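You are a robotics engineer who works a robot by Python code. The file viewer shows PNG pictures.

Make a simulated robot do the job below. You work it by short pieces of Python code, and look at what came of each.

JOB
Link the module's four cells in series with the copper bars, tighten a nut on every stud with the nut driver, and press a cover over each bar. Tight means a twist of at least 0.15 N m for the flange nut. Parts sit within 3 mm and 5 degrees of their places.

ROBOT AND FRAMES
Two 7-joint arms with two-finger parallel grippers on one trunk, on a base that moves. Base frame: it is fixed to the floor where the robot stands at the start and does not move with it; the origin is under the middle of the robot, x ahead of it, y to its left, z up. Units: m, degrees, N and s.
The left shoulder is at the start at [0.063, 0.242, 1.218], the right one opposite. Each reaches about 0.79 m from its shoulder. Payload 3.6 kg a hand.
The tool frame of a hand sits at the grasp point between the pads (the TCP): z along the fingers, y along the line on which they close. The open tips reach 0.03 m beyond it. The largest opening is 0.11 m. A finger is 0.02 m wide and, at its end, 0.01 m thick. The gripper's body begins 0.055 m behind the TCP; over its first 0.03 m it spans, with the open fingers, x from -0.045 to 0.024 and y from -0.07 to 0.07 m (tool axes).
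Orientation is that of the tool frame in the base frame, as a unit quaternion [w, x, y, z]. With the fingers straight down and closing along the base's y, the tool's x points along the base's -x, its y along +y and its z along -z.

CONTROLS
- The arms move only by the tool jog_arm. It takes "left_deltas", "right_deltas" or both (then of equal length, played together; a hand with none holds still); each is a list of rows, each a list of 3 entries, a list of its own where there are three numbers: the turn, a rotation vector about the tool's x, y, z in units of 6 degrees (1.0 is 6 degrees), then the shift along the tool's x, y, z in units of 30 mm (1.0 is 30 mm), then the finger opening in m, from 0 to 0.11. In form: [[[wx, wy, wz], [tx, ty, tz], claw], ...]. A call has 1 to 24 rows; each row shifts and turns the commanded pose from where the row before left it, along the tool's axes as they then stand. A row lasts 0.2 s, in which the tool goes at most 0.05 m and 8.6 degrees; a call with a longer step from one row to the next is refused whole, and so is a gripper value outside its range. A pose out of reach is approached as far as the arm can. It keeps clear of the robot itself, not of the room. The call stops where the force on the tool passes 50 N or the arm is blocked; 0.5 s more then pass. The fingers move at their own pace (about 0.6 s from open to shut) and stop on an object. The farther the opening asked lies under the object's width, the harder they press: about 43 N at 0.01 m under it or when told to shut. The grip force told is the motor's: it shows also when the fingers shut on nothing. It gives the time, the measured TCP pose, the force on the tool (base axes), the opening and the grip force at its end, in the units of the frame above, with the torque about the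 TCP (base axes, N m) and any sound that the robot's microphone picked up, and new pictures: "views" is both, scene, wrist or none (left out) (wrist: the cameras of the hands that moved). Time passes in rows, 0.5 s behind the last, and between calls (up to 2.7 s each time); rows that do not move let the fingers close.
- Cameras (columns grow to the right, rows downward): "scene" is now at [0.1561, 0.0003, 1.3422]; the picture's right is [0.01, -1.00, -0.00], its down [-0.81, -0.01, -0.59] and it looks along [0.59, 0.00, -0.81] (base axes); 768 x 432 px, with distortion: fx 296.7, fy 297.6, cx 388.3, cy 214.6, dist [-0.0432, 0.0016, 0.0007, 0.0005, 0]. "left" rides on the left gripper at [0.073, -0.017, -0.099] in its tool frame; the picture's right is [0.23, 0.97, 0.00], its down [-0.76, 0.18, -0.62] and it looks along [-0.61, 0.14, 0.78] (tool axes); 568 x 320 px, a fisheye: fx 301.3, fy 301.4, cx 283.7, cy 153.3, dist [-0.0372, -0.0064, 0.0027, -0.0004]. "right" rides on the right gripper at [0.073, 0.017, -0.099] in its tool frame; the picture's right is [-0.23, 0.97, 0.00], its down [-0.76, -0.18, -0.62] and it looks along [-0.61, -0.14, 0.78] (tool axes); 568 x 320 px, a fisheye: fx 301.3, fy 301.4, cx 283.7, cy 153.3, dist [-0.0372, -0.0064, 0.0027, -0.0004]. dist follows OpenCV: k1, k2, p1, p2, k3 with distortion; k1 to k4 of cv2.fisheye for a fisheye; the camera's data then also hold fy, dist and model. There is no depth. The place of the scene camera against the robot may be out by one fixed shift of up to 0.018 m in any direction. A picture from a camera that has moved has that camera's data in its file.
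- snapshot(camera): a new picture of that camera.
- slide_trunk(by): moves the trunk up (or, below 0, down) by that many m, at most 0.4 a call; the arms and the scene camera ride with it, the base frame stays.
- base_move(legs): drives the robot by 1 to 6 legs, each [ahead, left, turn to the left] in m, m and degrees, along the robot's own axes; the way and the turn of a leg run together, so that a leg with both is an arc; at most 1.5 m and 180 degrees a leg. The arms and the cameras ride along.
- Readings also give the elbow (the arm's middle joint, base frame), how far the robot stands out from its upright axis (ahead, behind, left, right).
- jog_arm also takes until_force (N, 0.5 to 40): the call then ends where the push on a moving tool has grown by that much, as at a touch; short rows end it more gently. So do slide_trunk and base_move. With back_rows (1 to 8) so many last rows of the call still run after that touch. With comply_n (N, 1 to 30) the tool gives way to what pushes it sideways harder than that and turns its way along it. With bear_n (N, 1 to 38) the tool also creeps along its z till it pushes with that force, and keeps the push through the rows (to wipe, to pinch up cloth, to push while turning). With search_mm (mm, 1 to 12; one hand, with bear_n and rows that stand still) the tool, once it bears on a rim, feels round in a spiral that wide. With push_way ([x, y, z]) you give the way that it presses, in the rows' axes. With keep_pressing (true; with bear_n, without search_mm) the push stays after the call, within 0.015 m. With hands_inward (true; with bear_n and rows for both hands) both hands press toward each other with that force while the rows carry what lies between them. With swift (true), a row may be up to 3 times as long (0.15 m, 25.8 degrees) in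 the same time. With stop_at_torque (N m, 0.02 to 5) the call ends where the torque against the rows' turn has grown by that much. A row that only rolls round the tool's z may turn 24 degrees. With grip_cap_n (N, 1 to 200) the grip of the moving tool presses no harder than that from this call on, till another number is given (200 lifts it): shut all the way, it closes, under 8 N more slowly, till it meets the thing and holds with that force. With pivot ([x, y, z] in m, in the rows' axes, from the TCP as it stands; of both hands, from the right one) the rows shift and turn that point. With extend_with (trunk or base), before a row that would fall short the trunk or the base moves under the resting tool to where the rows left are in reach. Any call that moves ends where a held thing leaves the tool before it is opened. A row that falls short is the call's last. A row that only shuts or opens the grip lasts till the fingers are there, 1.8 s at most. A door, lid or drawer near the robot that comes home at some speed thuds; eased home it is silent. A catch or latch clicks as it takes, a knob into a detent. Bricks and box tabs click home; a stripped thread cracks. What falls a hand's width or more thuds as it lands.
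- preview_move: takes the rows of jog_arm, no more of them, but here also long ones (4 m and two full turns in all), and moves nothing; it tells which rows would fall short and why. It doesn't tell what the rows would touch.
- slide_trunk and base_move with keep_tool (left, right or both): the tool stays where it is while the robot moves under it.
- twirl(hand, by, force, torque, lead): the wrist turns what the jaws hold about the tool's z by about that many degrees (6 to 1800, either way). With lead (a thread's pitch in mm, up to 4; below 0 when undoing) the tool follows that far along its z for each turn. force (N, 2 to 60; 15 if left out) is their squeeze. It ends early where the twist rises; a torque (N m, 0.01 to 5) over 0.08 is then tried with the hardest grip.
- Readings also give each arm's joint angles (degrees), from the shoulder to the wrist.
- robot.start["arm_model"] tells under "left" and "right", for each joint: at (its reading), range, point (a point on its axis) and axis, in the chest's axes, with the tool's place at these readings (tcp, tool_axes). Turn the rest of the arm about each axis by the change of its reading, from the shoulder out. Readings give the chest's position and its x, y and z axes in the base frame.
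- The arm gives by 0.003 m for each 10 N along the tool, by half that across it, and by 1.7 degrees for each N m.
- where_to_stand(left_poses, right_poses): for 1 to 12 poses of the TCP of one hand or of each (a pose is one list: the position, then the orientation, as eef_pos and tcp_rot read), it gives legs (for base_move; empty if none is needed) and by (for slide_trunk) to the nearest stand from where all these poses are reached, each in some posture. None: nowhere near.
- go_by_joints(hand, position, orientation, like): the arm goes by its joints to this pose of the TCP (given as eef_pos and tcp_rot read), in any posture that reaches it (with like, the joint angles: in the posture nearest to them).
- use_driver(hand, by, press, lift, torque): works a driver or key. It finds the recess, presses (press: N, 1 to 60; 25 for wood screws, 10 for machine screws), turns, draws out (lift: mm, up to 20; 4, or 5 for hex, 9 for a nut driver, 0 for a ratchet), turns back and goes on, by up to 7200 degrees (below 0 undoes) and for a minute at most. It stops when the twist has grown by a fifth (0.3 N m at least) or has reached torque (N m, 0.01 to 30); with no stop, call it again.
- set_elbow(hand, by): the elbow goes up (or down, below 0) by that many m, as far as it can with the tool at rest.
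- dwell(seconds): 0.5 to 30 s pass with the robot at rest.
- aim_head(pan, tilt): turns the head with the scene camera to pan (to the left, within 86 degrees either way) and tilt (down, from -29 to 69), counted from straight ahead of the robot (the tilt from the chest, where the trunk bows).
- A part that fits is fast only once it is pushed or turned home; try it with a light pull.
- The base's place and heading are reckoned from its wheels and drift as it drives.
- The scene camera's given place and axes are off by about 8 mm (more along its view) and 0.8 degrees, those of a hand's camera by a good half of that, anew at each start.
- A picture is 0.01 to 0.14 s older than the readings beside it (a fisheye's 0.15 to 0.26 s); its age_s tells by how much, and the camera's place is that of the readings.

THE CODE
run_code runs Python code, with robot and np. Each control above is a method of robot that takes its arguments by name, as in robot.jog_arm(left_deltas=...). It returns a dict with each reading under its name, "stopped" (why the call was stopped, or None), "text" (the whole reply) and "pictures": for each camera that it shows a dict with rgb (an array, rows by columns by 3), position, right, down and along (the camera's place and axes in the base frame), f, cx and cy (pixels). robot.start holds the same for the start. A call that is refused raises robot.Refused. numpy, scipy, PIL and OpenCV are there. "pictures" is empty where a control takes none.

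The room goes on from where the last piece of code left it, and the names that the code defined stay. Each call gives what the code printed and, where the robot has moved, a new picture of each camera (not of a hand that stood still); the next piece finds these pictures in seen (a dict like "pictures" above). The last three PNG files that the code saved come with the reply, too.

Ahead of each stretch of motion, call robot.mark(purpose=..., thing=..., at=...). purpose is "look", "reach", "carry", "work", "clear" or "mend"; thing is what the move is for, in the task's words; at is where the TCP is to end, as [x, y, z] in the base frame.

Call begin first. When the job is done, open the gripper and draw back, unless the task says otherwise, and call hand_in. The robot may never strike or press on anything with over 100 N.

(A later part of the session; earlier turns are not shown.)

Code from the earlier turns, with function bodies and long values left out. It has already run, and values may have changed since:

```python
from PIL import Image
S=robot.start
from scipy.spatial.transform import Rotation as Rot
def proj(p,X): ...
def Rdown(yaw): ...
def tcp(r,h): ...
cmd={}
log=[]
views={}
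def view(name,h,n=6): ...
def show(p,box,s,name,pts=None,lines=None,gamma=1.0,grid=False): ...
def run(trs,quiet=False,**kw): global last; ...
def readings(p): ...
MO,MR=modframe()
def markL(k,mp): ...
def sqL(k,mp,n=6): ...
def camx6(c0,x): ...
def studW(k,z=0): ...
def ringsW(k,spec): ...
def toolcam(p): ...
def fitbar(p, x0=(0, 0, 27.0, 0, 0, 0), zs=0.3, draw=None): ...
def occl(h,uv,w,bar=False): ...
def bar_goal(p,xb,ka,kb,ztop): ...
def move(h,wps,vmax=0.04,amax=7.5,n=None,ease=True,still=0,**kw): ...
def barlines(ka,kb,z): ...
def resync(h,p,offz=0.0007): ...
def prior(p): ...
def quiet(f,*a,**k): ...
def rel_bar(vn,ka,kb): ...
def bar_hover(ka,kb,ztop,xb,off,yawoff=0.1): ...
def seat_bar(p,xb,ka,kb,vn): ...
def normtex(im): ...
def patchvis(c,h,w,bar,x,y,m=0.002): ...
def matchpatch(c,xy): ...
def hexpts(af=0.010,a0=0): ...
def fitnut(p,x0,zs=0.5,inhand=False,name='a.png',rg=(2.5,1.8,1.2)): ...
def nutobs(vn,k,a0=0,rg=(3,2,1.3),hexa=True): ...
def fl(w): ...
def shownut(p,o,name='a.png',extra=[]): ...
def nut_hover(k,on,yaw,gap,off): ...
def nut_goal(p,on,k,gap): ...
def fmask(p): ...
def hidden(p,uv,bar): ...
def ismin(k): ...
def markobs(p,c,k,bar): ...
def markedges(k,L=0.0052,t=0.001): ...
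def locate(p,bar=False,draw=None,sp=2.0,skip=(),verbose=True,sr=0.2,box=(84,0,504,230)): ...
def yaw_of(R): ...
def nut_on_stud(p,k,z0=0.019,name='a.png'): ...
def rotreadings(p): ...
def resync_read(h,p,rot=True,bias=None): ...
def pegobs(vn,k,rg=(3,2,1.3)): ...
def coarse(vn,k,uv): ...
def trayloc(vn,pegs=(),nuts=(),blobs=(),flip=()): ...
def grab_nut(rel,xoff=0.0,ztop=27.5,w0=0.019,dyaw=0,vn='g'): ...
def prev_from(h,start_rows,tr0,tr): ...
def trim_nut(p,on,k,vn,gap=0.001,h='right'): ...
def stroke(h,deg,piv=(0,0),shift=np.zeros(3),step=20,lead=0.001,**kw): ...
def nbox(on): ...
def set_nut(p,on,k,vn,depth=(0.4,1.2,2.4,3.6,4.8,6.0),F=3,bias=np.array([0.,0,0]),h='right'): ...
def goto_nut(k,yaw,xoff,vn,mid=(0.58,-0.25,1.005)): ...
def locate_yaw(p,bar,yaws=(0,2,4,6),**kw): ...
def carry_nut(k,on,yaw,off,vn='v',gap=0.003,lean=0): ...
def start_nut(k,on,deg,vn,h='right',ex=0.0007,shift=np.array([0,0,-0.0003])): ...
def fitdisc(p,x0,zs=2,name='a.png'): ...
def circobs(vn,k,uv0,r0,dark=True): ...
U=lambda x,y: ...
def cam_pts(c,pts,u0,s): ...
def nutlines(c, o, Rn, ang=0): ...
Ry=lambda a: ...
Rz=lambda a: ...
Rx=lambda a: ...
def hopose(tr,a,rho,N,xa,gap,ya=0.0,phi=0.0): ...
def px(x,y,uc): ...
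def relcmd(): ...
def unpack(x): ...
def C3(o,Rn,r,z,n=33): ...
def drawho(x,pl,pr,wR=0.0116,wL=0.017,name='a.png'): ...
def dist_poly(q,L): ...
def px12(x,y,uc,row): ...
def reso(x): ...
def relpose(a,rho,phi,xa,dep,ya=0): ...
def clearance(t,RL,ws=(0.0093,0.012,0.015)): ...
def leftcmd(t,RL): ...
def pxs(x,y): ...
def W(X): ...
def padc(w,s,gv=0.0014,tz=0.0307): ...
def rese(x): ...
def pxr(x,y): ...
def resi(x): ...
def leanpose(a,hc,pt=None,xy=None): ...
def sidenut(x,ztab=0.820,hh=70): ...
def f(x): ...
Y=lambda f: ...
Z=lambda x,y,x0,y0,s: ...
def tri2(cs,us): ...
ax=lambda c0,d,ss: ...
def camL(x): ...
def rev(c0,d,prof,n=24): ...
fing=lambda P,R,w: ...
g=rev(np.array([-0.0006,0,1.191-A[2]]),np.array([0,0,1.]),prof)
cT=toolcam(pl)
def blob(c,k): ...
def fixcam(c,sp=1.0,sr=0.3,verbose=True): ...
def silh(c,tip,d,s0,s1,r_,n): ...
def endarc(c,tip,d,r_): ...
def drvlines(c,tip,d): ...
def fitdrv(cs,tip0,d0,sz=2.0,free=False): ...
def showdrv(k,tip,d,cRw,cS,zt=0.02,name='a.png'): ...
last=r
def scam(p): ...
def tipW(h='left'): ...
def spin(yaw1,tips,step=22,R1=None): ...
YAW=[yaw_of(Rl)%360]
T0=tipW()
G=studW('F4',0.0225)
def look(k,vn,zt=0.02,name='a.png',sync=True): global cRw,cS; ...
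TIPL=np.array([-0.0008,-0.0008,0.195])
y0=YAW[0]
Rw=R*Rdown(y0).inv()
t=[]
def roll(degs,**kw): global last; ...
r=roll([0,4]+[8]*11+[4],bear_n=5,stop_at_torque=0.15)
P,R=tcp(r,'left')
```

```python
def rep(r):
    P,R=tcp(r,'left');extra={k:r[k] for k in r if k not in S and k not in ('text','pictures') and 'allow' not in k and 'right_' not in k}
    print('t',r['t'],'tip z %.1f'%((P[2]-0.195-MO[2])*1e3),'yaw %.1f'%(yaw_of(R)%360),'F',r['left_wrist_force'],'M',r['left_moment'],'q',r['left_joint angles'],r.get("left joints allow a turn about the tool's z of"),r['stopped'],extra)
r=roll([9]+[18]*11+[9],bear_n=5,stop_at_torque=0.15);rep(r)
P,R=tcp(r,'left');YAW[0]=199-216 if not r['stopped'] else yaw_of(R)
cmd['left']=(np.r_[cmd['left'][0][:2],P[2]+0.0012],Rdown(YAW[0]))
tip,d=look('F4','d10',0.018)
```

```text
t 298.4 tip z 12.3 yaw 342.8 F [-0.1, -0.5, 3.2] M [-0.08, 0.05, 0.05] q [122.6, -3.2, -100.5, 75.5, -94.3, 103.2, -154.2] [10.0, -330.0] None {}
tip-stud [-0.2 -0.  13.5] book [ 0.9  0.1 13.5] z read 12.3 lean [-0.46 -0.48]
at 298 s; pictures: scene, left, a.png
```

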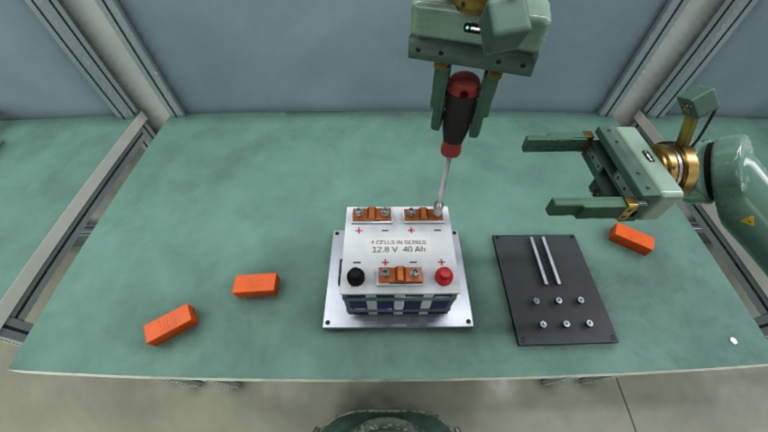

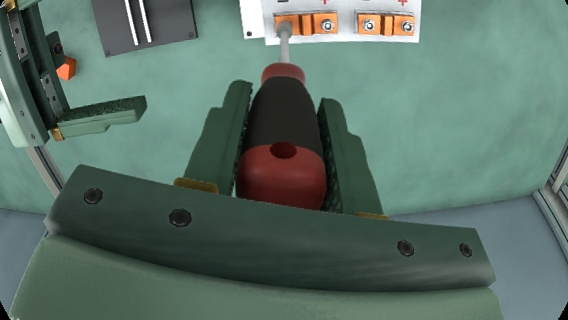

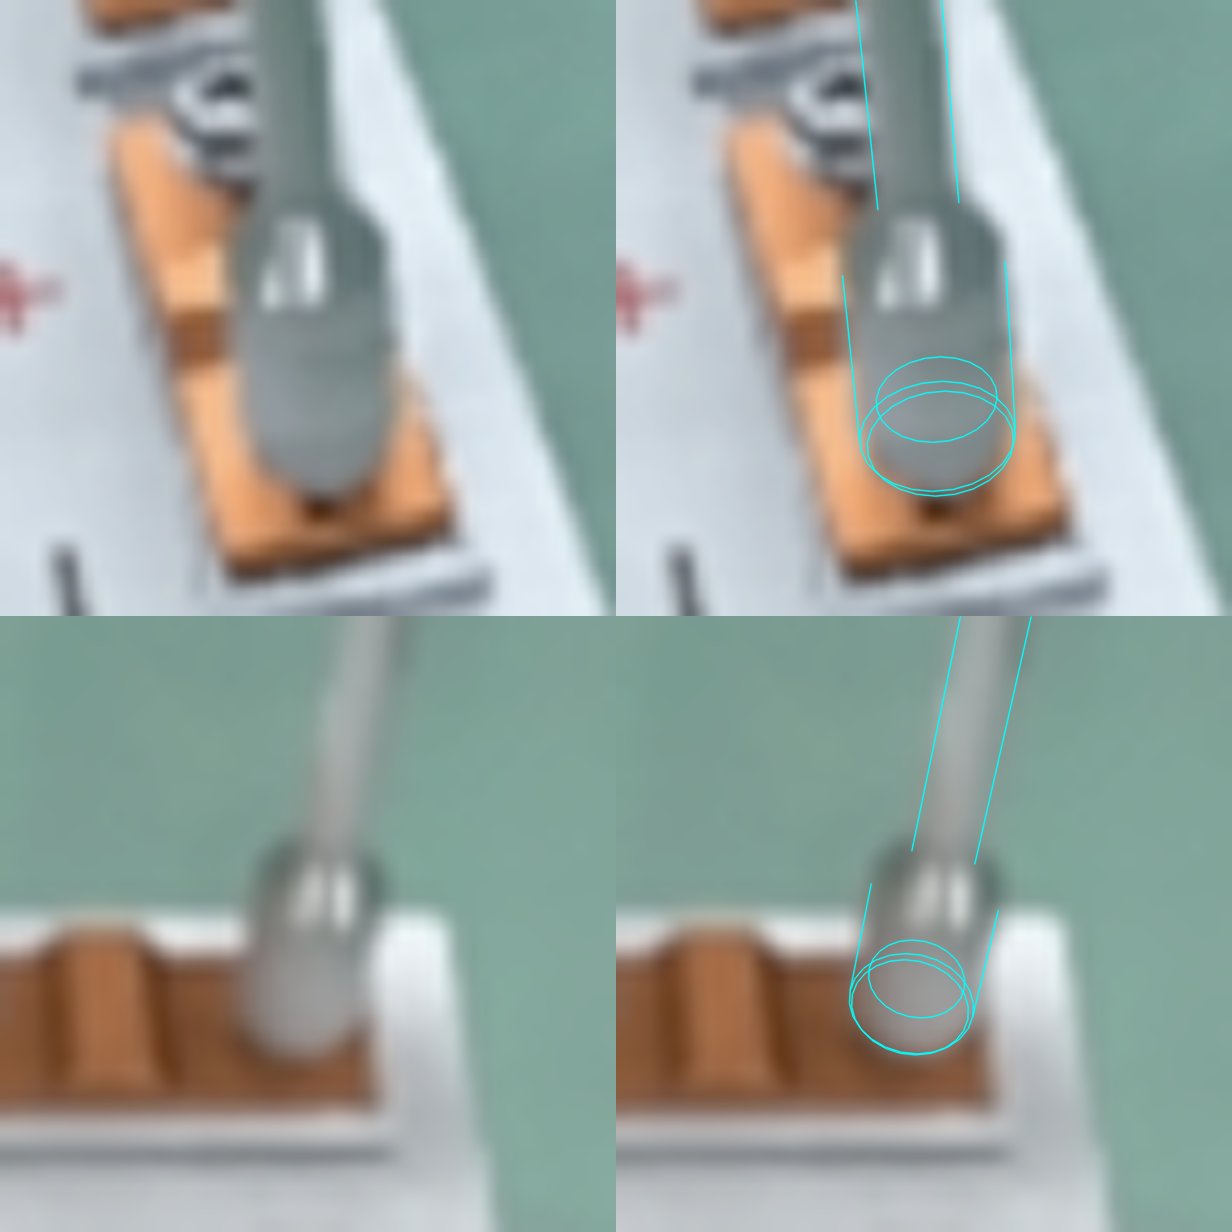

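```python
def jog(rows,**kw):
    global last
    r=robot.jog_arm(left_deltas=[[[0,0,float(a)/6],[0,0,float(z)/30],0.0] for a,z in rows],**kw);last=r;log.append(r);return r
def rewind(back=303,lift=8.0,down=5.5):
    n=int(np.ceil((back-3-12)/23.8));mid=(back-3-12)/n
    return jog([(-3,-lift*0.7),(-4,-lift*0.3)]+[(-mid,0)]*n+[(-8,down*0.35),(0,down*0.65)])
r=rewind();rep(r);YAW[0]+=303
r=roll([3,8]+[12]*22,bear_n=5,stop_at_torque=0.12);rep(r)
P,R=tcp(r,'left');YAW[0]=YAW[0]-275 if not r['stopped'] else (yaw_of(R)+40)%360-40
cmd['left']=(np.r_[cmd['left'][0][:2],P[2]+0.0012],Rdown(YAW[0]))
tip,d=look('F4','d11',0.0175)
```

```text
t 302.3 tip z 18.2 yaw 286.1 F [0.2, 0.1, 8.3] M [0.07, 0.09, -0.01] q [117.0, -3.1, -91.1, 74.2, -108.1, 114.4, 146.1] [320.0, -30.0] None {}
t 307.5 tip z 12.2 yaw 10.3 F [-0.7, -0.1, 3.5] M [-0.05, 0.09, 0.03] q [123.8, -3.5, -101.0, 75.4, -93.1, 102.9, -126.6] [40.0, -300.0] None {}
tip-stud [-0.3  0.1 13.4] book [ 1.3  0.4 13.4] z read 12.2 lean [-0.92 -1.29]
at 308 s; pictures: scene, left, a.png
```

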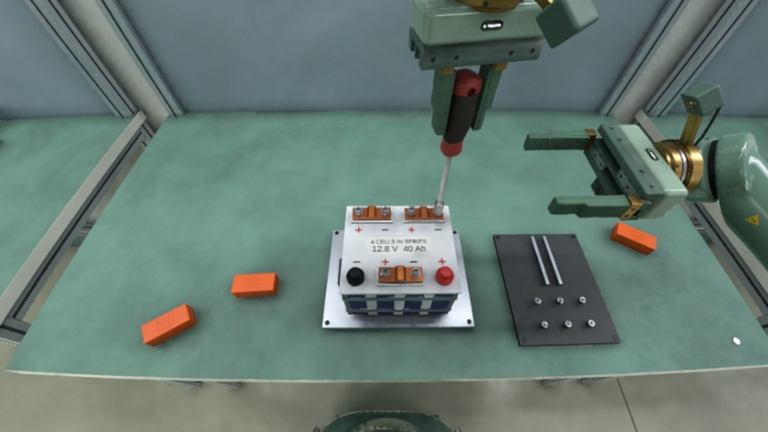

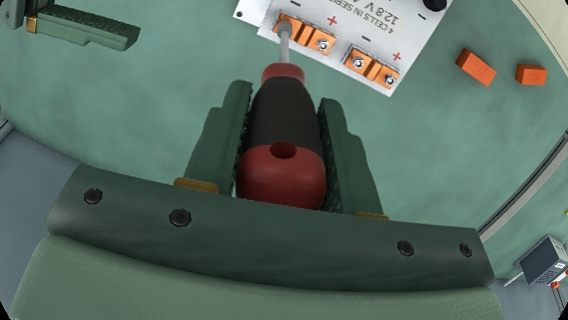

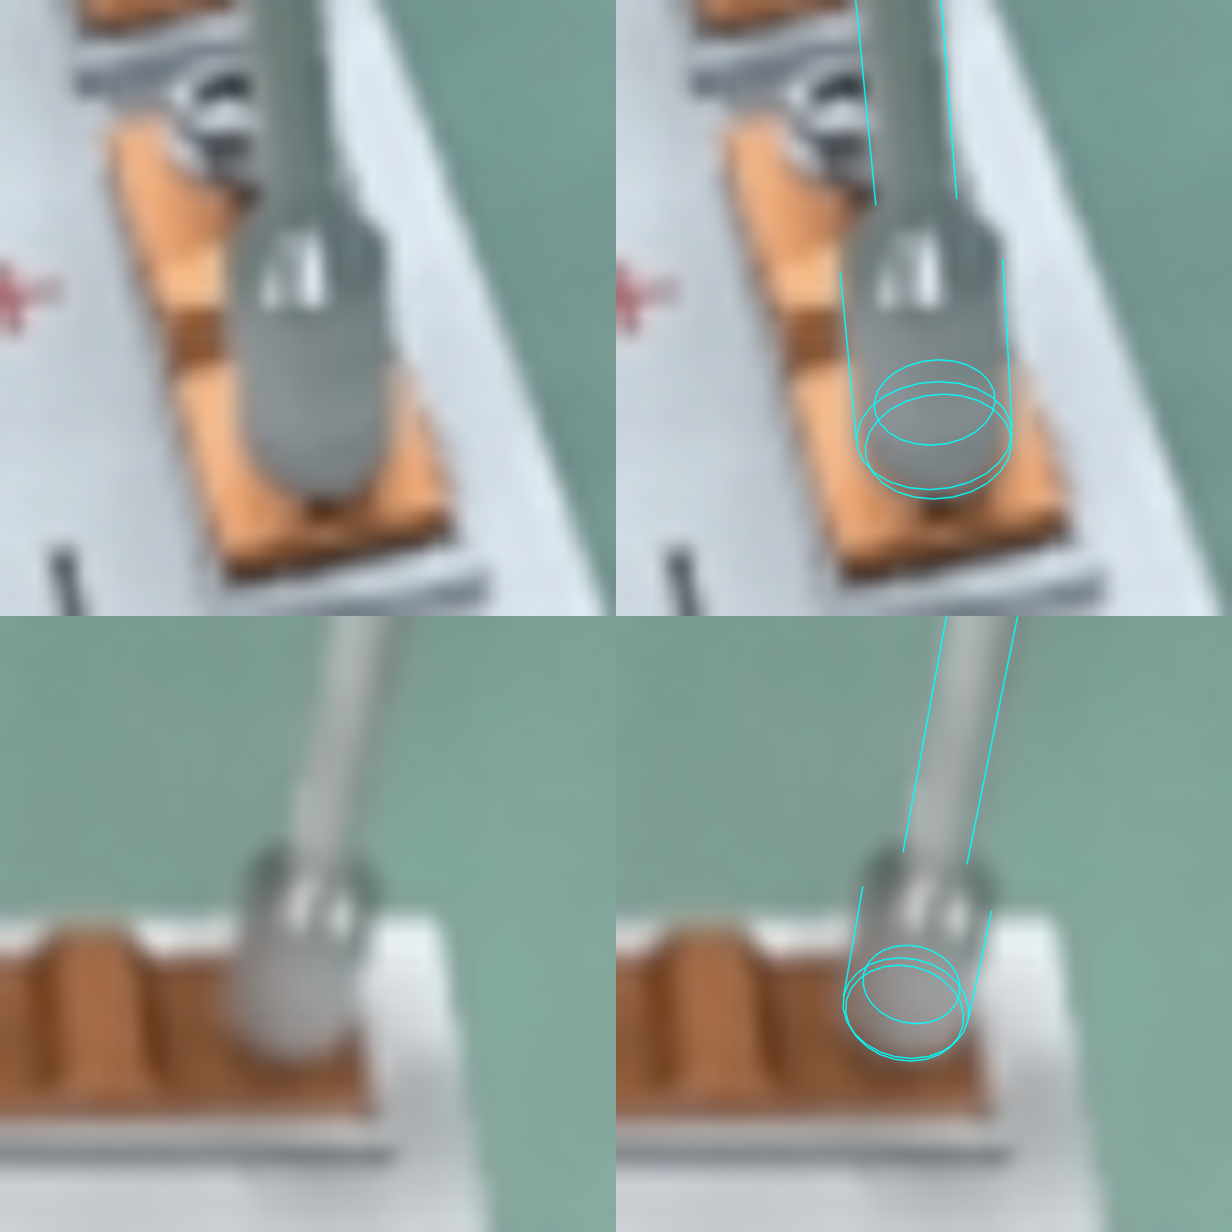

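```python
for q in log[-6:]:
    P,R=tcp(q,'left');print(q['t'],(P-studW('F4',0)).round(4),np.degrees(R.apply([0,0,1])[:2]).round(2),round(yaw_of(R),1),q['chest position'],q['chest axes'][0],q['left_wrist_force'],q['left_moment'])
pl=view('d11l','left',6)
ims=[show(toolcam(views[k]),(235,0,335,215),5,None,None,[proj(cT,q) for q in g],gamma=0.8) for k in ('dL6','d11l')]
Image.fromarray(np.hstack(ims)).save('b.png')
print(readings(pl)-studW('F4',0))
```

```text
290.4 [-0.0041  0.0058  0.2136] [1.5  1.16] -154.6 [0.2437, -0.102, 1.2146] [0.9922, -0.0013, -0.1245] [-0.5, -0.4, -1.4] [0.0, 0.01, -0.05]
292.0 [-0.      0.0009  0.216 ] [-0.03  0.16] -65.1 [0.2437, -0.102, 1.2146] [0.9922, -0.0013, -0.1245] [0.3, 0.1, -1.1] [0.02, -0.02, 0.01]
295.3 [ 0.0005 -0.0003  0.2085] [0.11 0.02] -161.1 [0.2435, -0.1024, 1.2146] [0.9922, -0.0013, -0.1244] [0.4, -1.3, -1.1] [-0.13, -0.04, 0.0]
298.4 [0.0006 0.0022 0.2073] [-0.16 -0.32] -17.2 [0.2435, -0.1017, 1.2146] [0.9922, -0.0013, -0.1243] [-0.1, -0.5, 3.2] [-0.08, 0.05, 0.05]
302.3 [0.0012 0.0015 0.2132] [-0.27  0.21] -73.9 [0.2442, -0.1016, 1.2098] [0.9918, -0.0013, -0.1275] [0.2, 0.1, 8.3] [0.07, 0.09, -0.01]
307.5 [-0.0015  0.0003  0.2072] [-0.09 -0.24] 10.3 [0.2443, -0.1015, 1.2097] [0.9918, -0.0013, -0.1277] [-0.7, -0.1, 3.5] [-0.05, 0.09, 0.03]
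[[-0.0015  0.0003  0.2072]
 [-0.0014  0.0006  0.2073]
 [-0.0018  0.0018  0.2071]]
at 308 s; pictures: b.png
```

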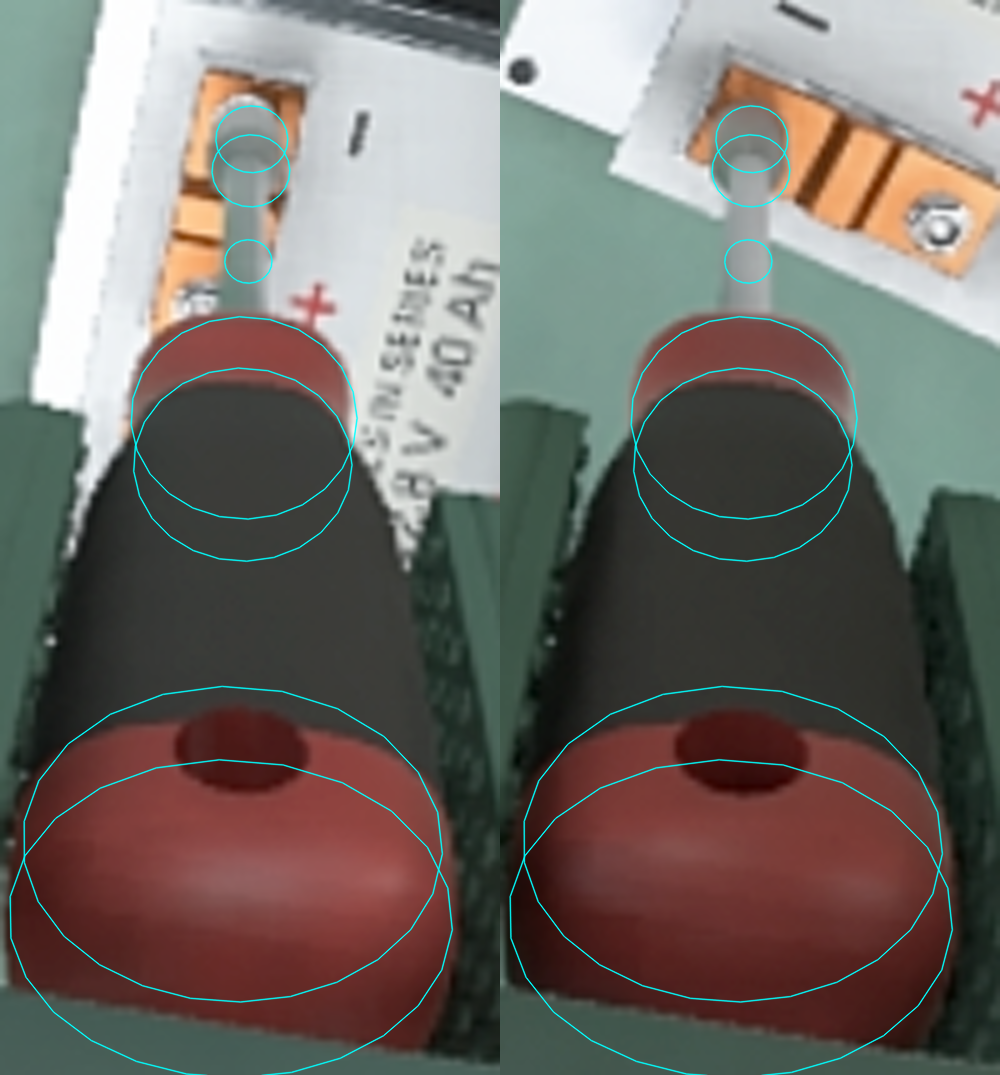

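```python
def rewind(back=312,lift=9.5,down=3.5):
    n=int(np.ceil((back-20)/23.8));mid=(back-20)/n
    return jog([(0,-lift*0.8),(-8,-lift*0.2)]+[(-mid,0)]*n+[(-12,0),(0,down)])
r=rewind(252);rep(r);YAW[0]+=252
P,R=tcp(r,'left');cmd['left']=(np.r_[cmd['left'][0][:2],P[2]+0.0012],Rdown(YAW[0]))
tip,d=look('F4','d12',0.0177,'b.png')
r=roll([3,6,8]+[12]*21,bear_n=5,stop_at_torque=0.12);rep(r)
P,R=tcp(r,'left');YAW[0]=YAW[0]-269 if not r['stopped'] else (yaw_of(R)+40)%360-40
cmd['left']=(np.r_[cmd['left'][0][:2],P[2]+0.0012],Rdown(YAW[0]))
tip,d=look('F4','d13',0.017)
```

```text
t 310.8 tip z 16.7 yaw 262.8 F [-0.5, 1.0, 1.8] M [0.04, 0.03, 0.01] q [122.5, -3.5, -97.2, 74.2, -98.3, 108.3, 124.1] [290.0, -50.0] None {}
tip-stud [-0.7  0.9 17.9] book [-0.5  0.4 17.9] z read 16.7 lean [-0.35  0.31]
t 316.0 tip z 16.1 yaw 353.8 F [0.4, -0.6, 4.2] M [-0.17, 0.06, 0.02] q [125.6, -3.7, -101.8, 74.6, -91.2, 103.2, -144.4] [20.0, -320.0] None {}
tip-stud [-0.3  0.3 17.3] book [ 1.1  0.2 17.3] z read 16.1 lean [-0.9  -0.43]
at 316 s; pictures: scene, left, b.png, a.png
```

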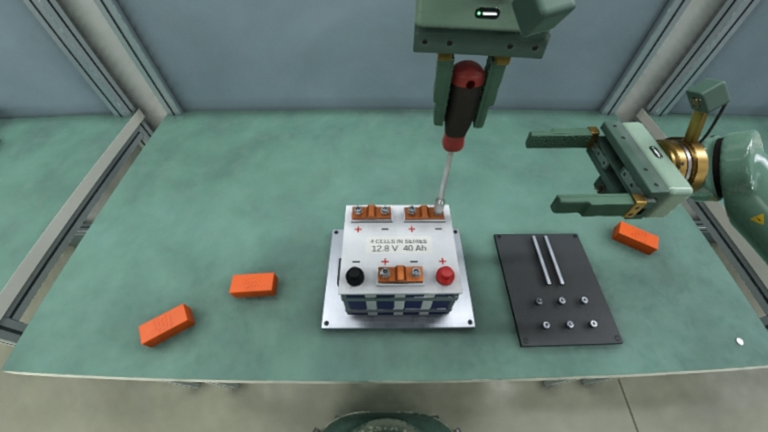

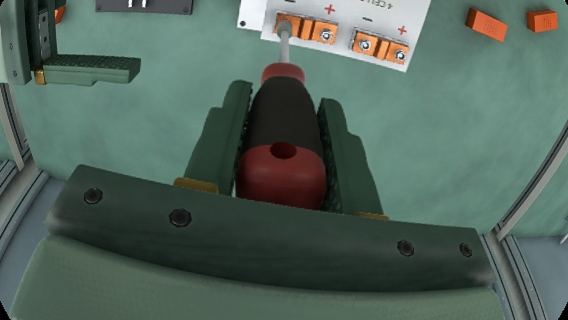

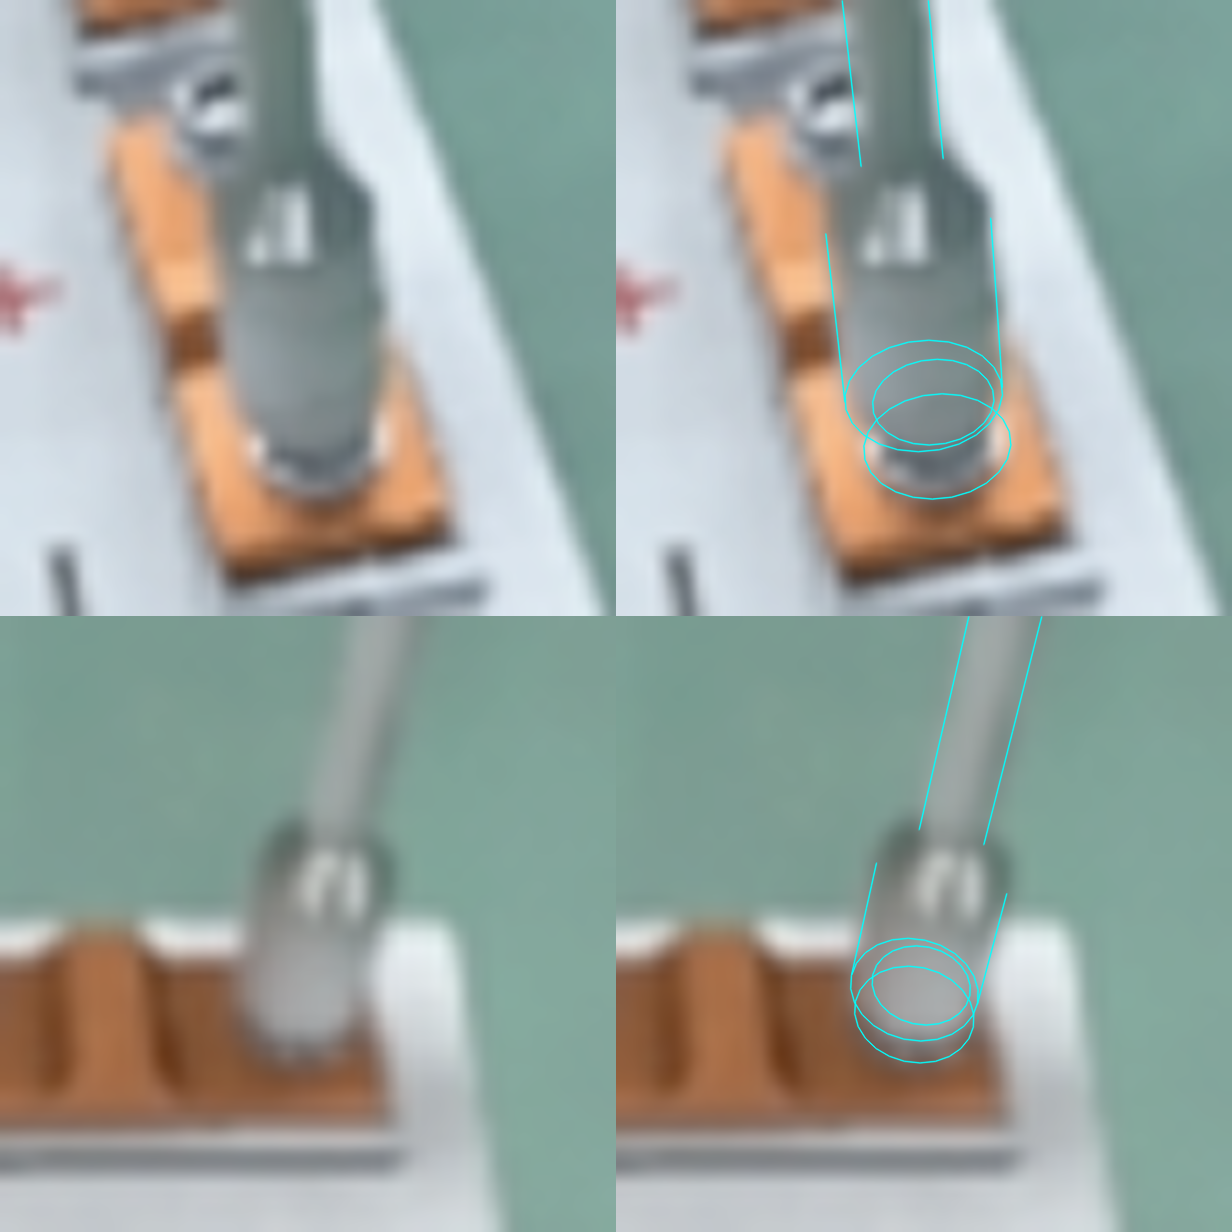

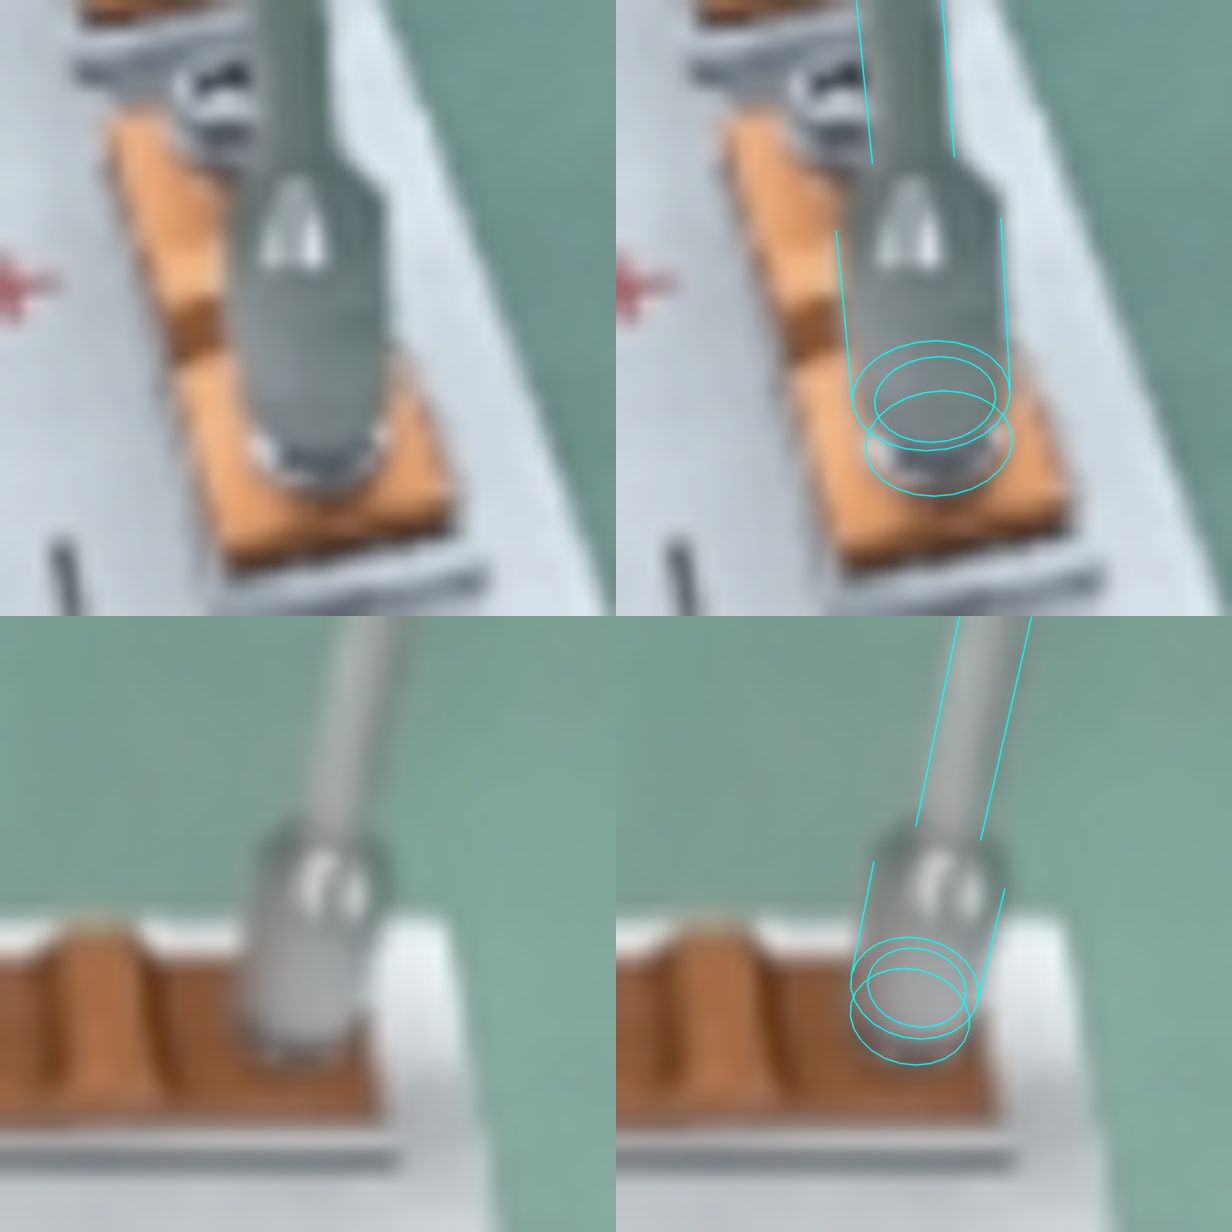

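```python
def sync(r,yaw=None):
    P,R=tcp(r,'left')
    if yaw is not None: YAW[0]=yaw
    cmd['left']=(np.r_[cmd['left'][0][:2],P[2]+0.0012],Rdown(YAW[0]))
r=rewind(300,lift=5.0,down=0.0);rep(r);sync(r,YAW[0]+300)
tip,d=look('F4','d14',0.017)
```

```text
t 319.4 tip z 18.8 yaw 293.9 F [-0.4, -0.5, 0.2] M [-0.01, -0.02, 0.02] q [124.5, -3.5, -99.0, 74.1, -94.9, 106.5, 155.0] [320.0, -20.0] None {}
tip-stud [ 0.3  0.8 20. ] book [-0.  0. 20.] z read 18.8 lean [-0.37  0.26]
at 319 s; pictures: scene, left, a.png
```

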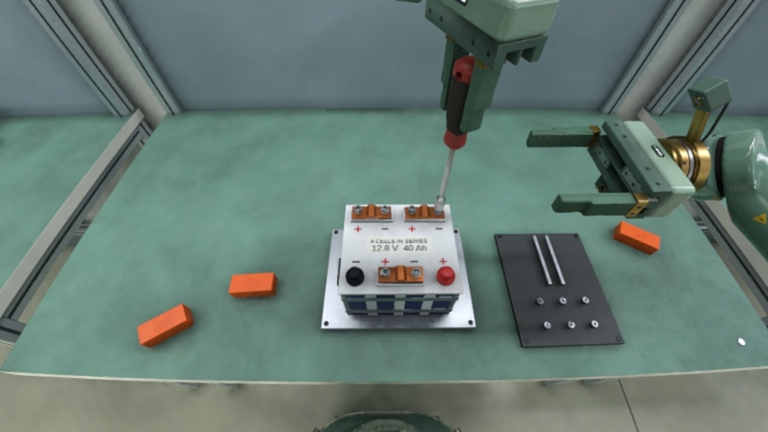

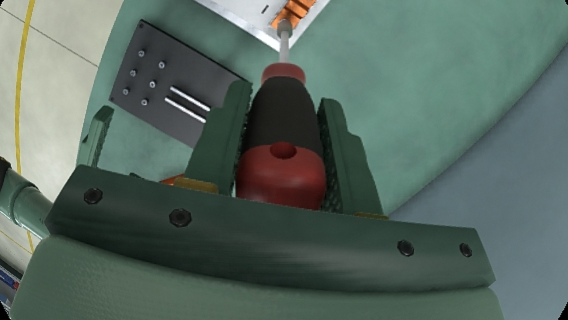

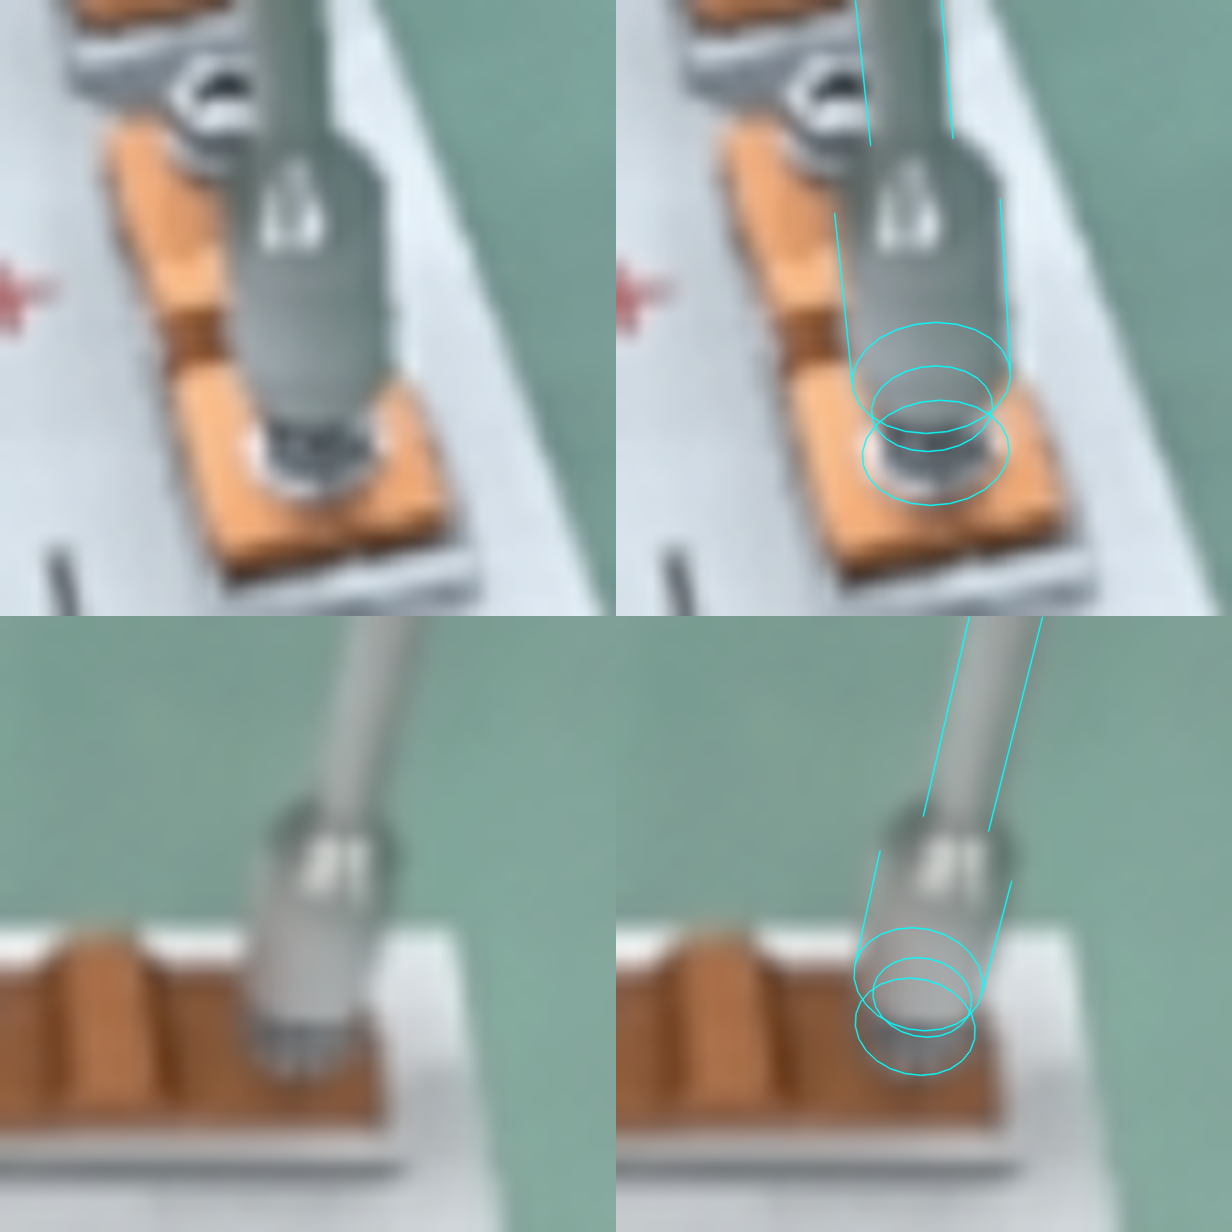

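```python
C0=np.array([-0.0002,0.00015,0])
def drive(k,tip,degs,**kw):
    global last
    P,R=cmd['left'];sh=np.zeros(3)
    if tip is not None: sh=studW(k,0)+C0-tip;sh[2]=0
    rows=[[[0,0,float(a)/6],[0,0,0],0.0] for a in degs]
    rows[0][1]=list(map(float,R.inv().apply(sh)/0.03))
    r=robot.jog_arm(left_deltas=rows,**kw);last=r;log.append(r);rep(r)
    cmd['left']=(P+sh,R);y=YAW[0]-sum(degs)
    if r['stopped']:
        y=yaw_of(tcp(r,'left')[1]);y+=360*round((YAW[0]-sum(degs)/2-y)/360)
    sync(r,y);return r
r=drive('F4',tip,[0,4]+[8]*22,bear_n=4,stop_at_torque=0.12)
tip,d=look('F4','d15',0.017)
```

```text
t 324.9 tip z 11.4 yaw 113.8 F [-1.1, -1.1, -2.0] M [-0.11, -0.09, 0.02] q [125.8, -3.7, -101.4, 75.2, -91.7, 103.1, -23.5] [140.0, -200.0] None {}
tip-stud [-0.2  0.3 12.6] book [ 0.3  1.4 12.6] z read 11.4 lean [ 0.26 -0.48]
at 325 s; pictures: scene, left, a.png
```

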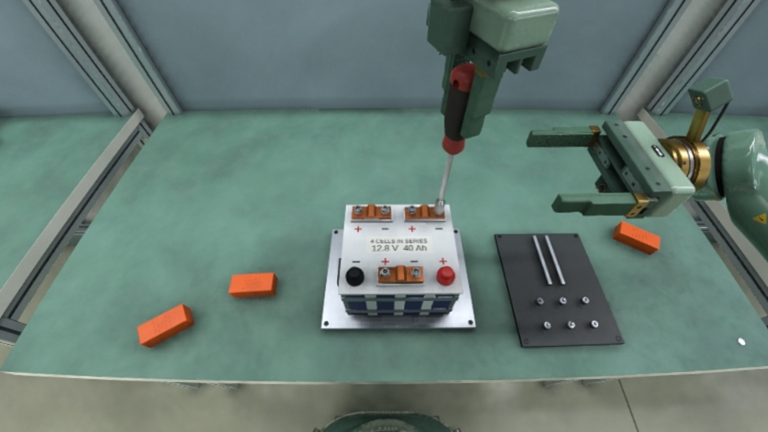

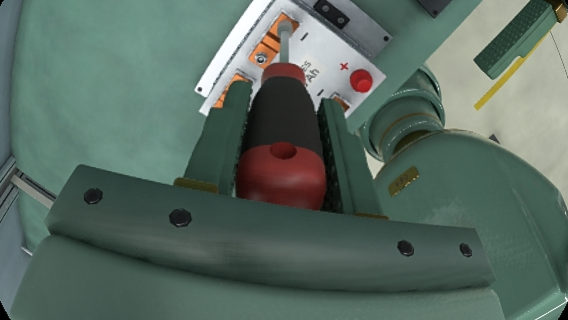

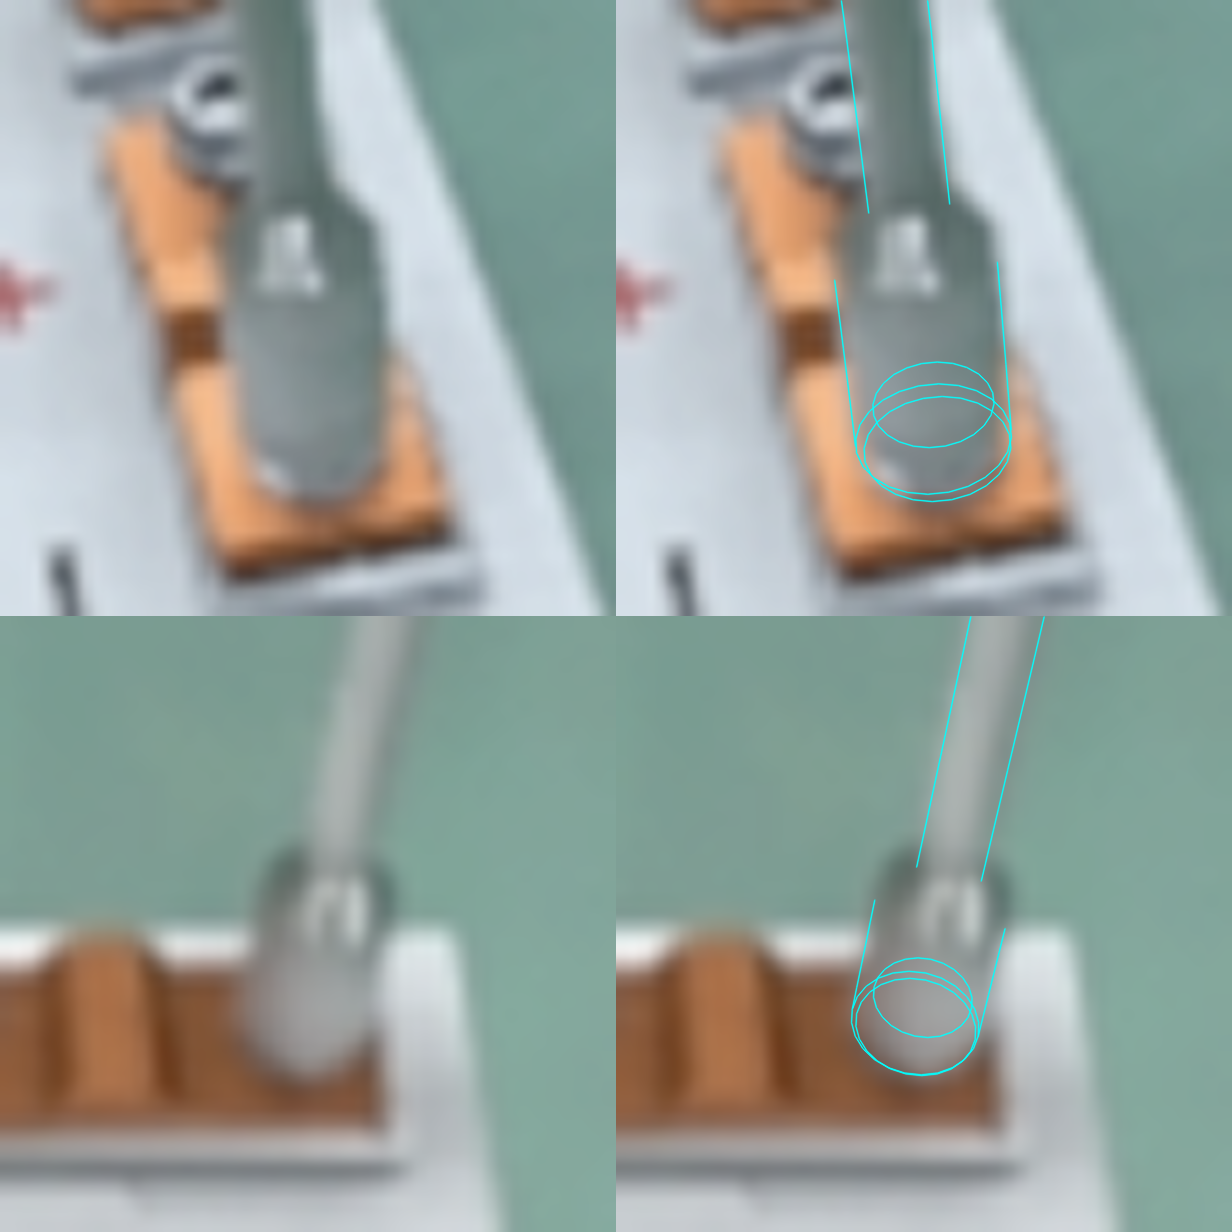

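```python
r=drive('F4',None,[5]+[9]*13+[5],bear_n=4,stop_at_torque=0.12)
tip,d=look('F4','d16',0.017)
```

```text
t 328.5 tip z 10.4 yaw 21.3 F [-0.6, -0.6, -0.7] M [0.03, 0.02, 0.0] q [126.0, -4.4, -102.5, 74.2, -90.7, 103.0, -116.8] [50.0, -290.0] stopped in row 12 (left hand): the torque grew by the amount asked; the commanded pose is now the measured one {'stopped in row 12 (left hand)': 'the torque grew by the amount asked; the commanded pose is now the measured one'}
tip-stud [-0.4  0.2 11.6] book [ 0.9 -0.1 11.6] z read 10.4 lean [-0.9  -0.19]
at 329 s; pictures: scene, left, a.png
```

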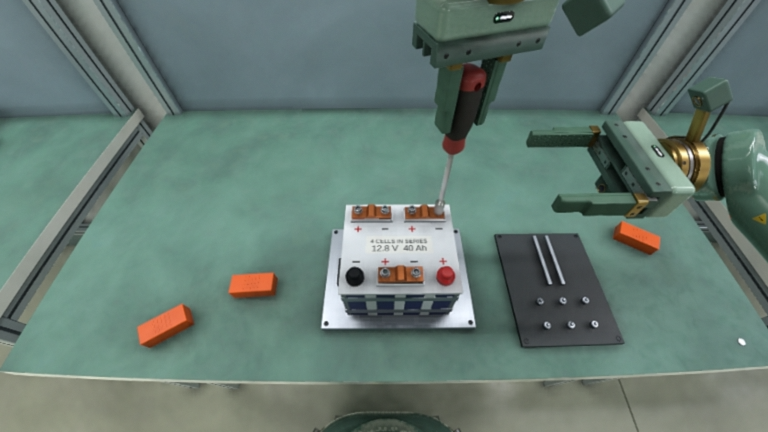

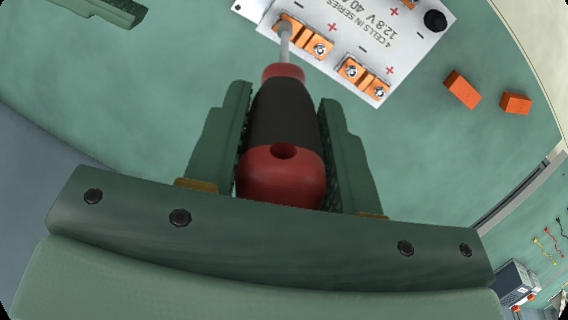

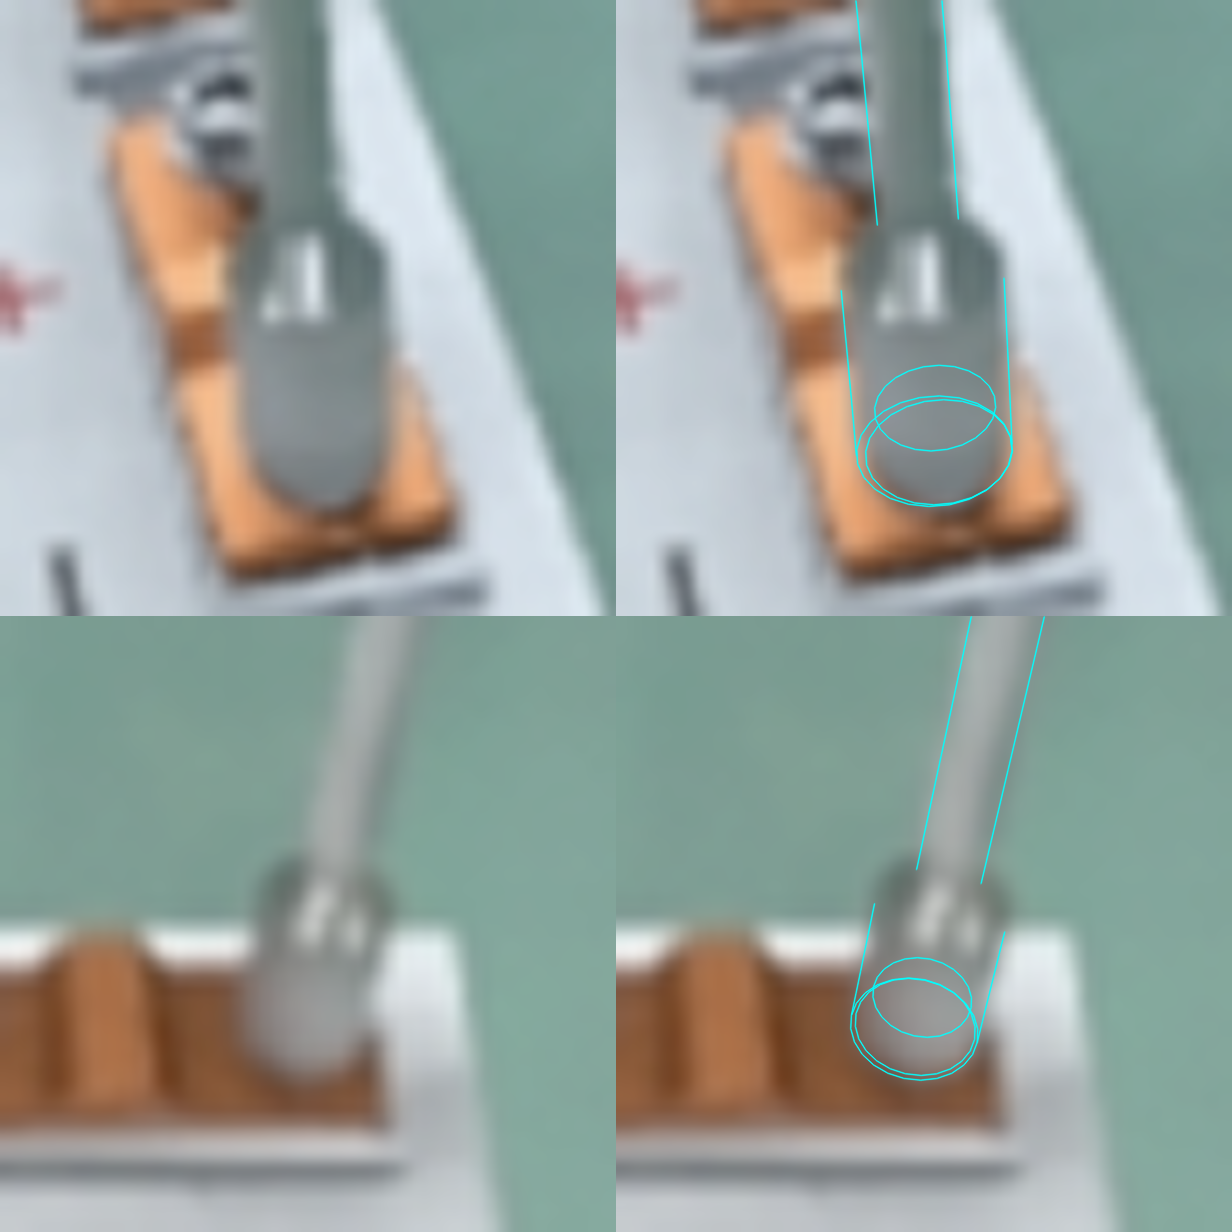

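```python
y0=YAW[0]
r=drive('F4',None,[2.5]*16,bear_n=5,stop_at_torque=0.3);print(y0-YAW[0])
```

```text
t 332.6 tip z 10.2 yaw 341.5 F [0.1, 0.7, 3.7] M [0.01, -0.07, 0.17] q [126.2, -4.5, -102.6, 74.5, -90.6, 102.7, -156.2] [10.0, -330.0] None {}
40.0
at 333 s; pictures: scene, left
```

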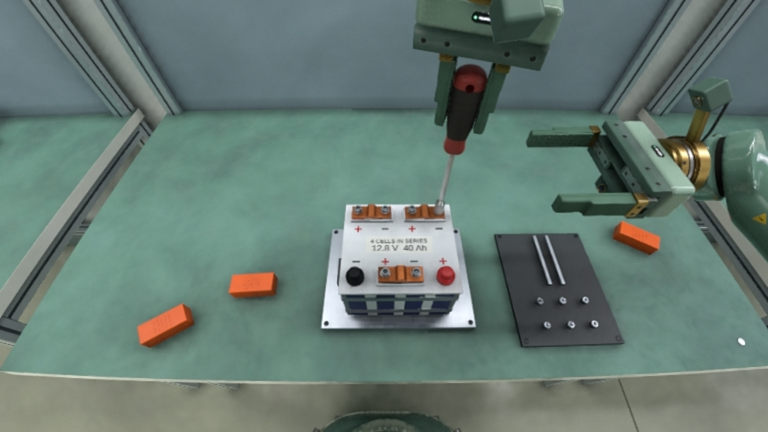

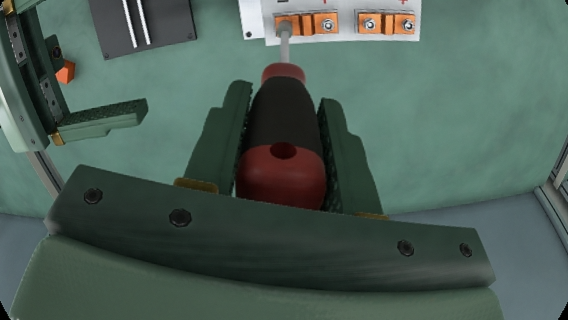

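```python
pl=view('d17l','left',6)
ims=[show(toolcam(views[k]),(225,0,345,215),5,None,None,[proj(cT,q) for q in g],gamma=0.7) for k in ('d11l','d17l')]
Image.fromarray(np.hstack(ims)).save('b.png');print(last['left_grip_width'],last['left_finger_force'])
```

```text
0.0326 43.1
at 333 s; pictures: b.png
```

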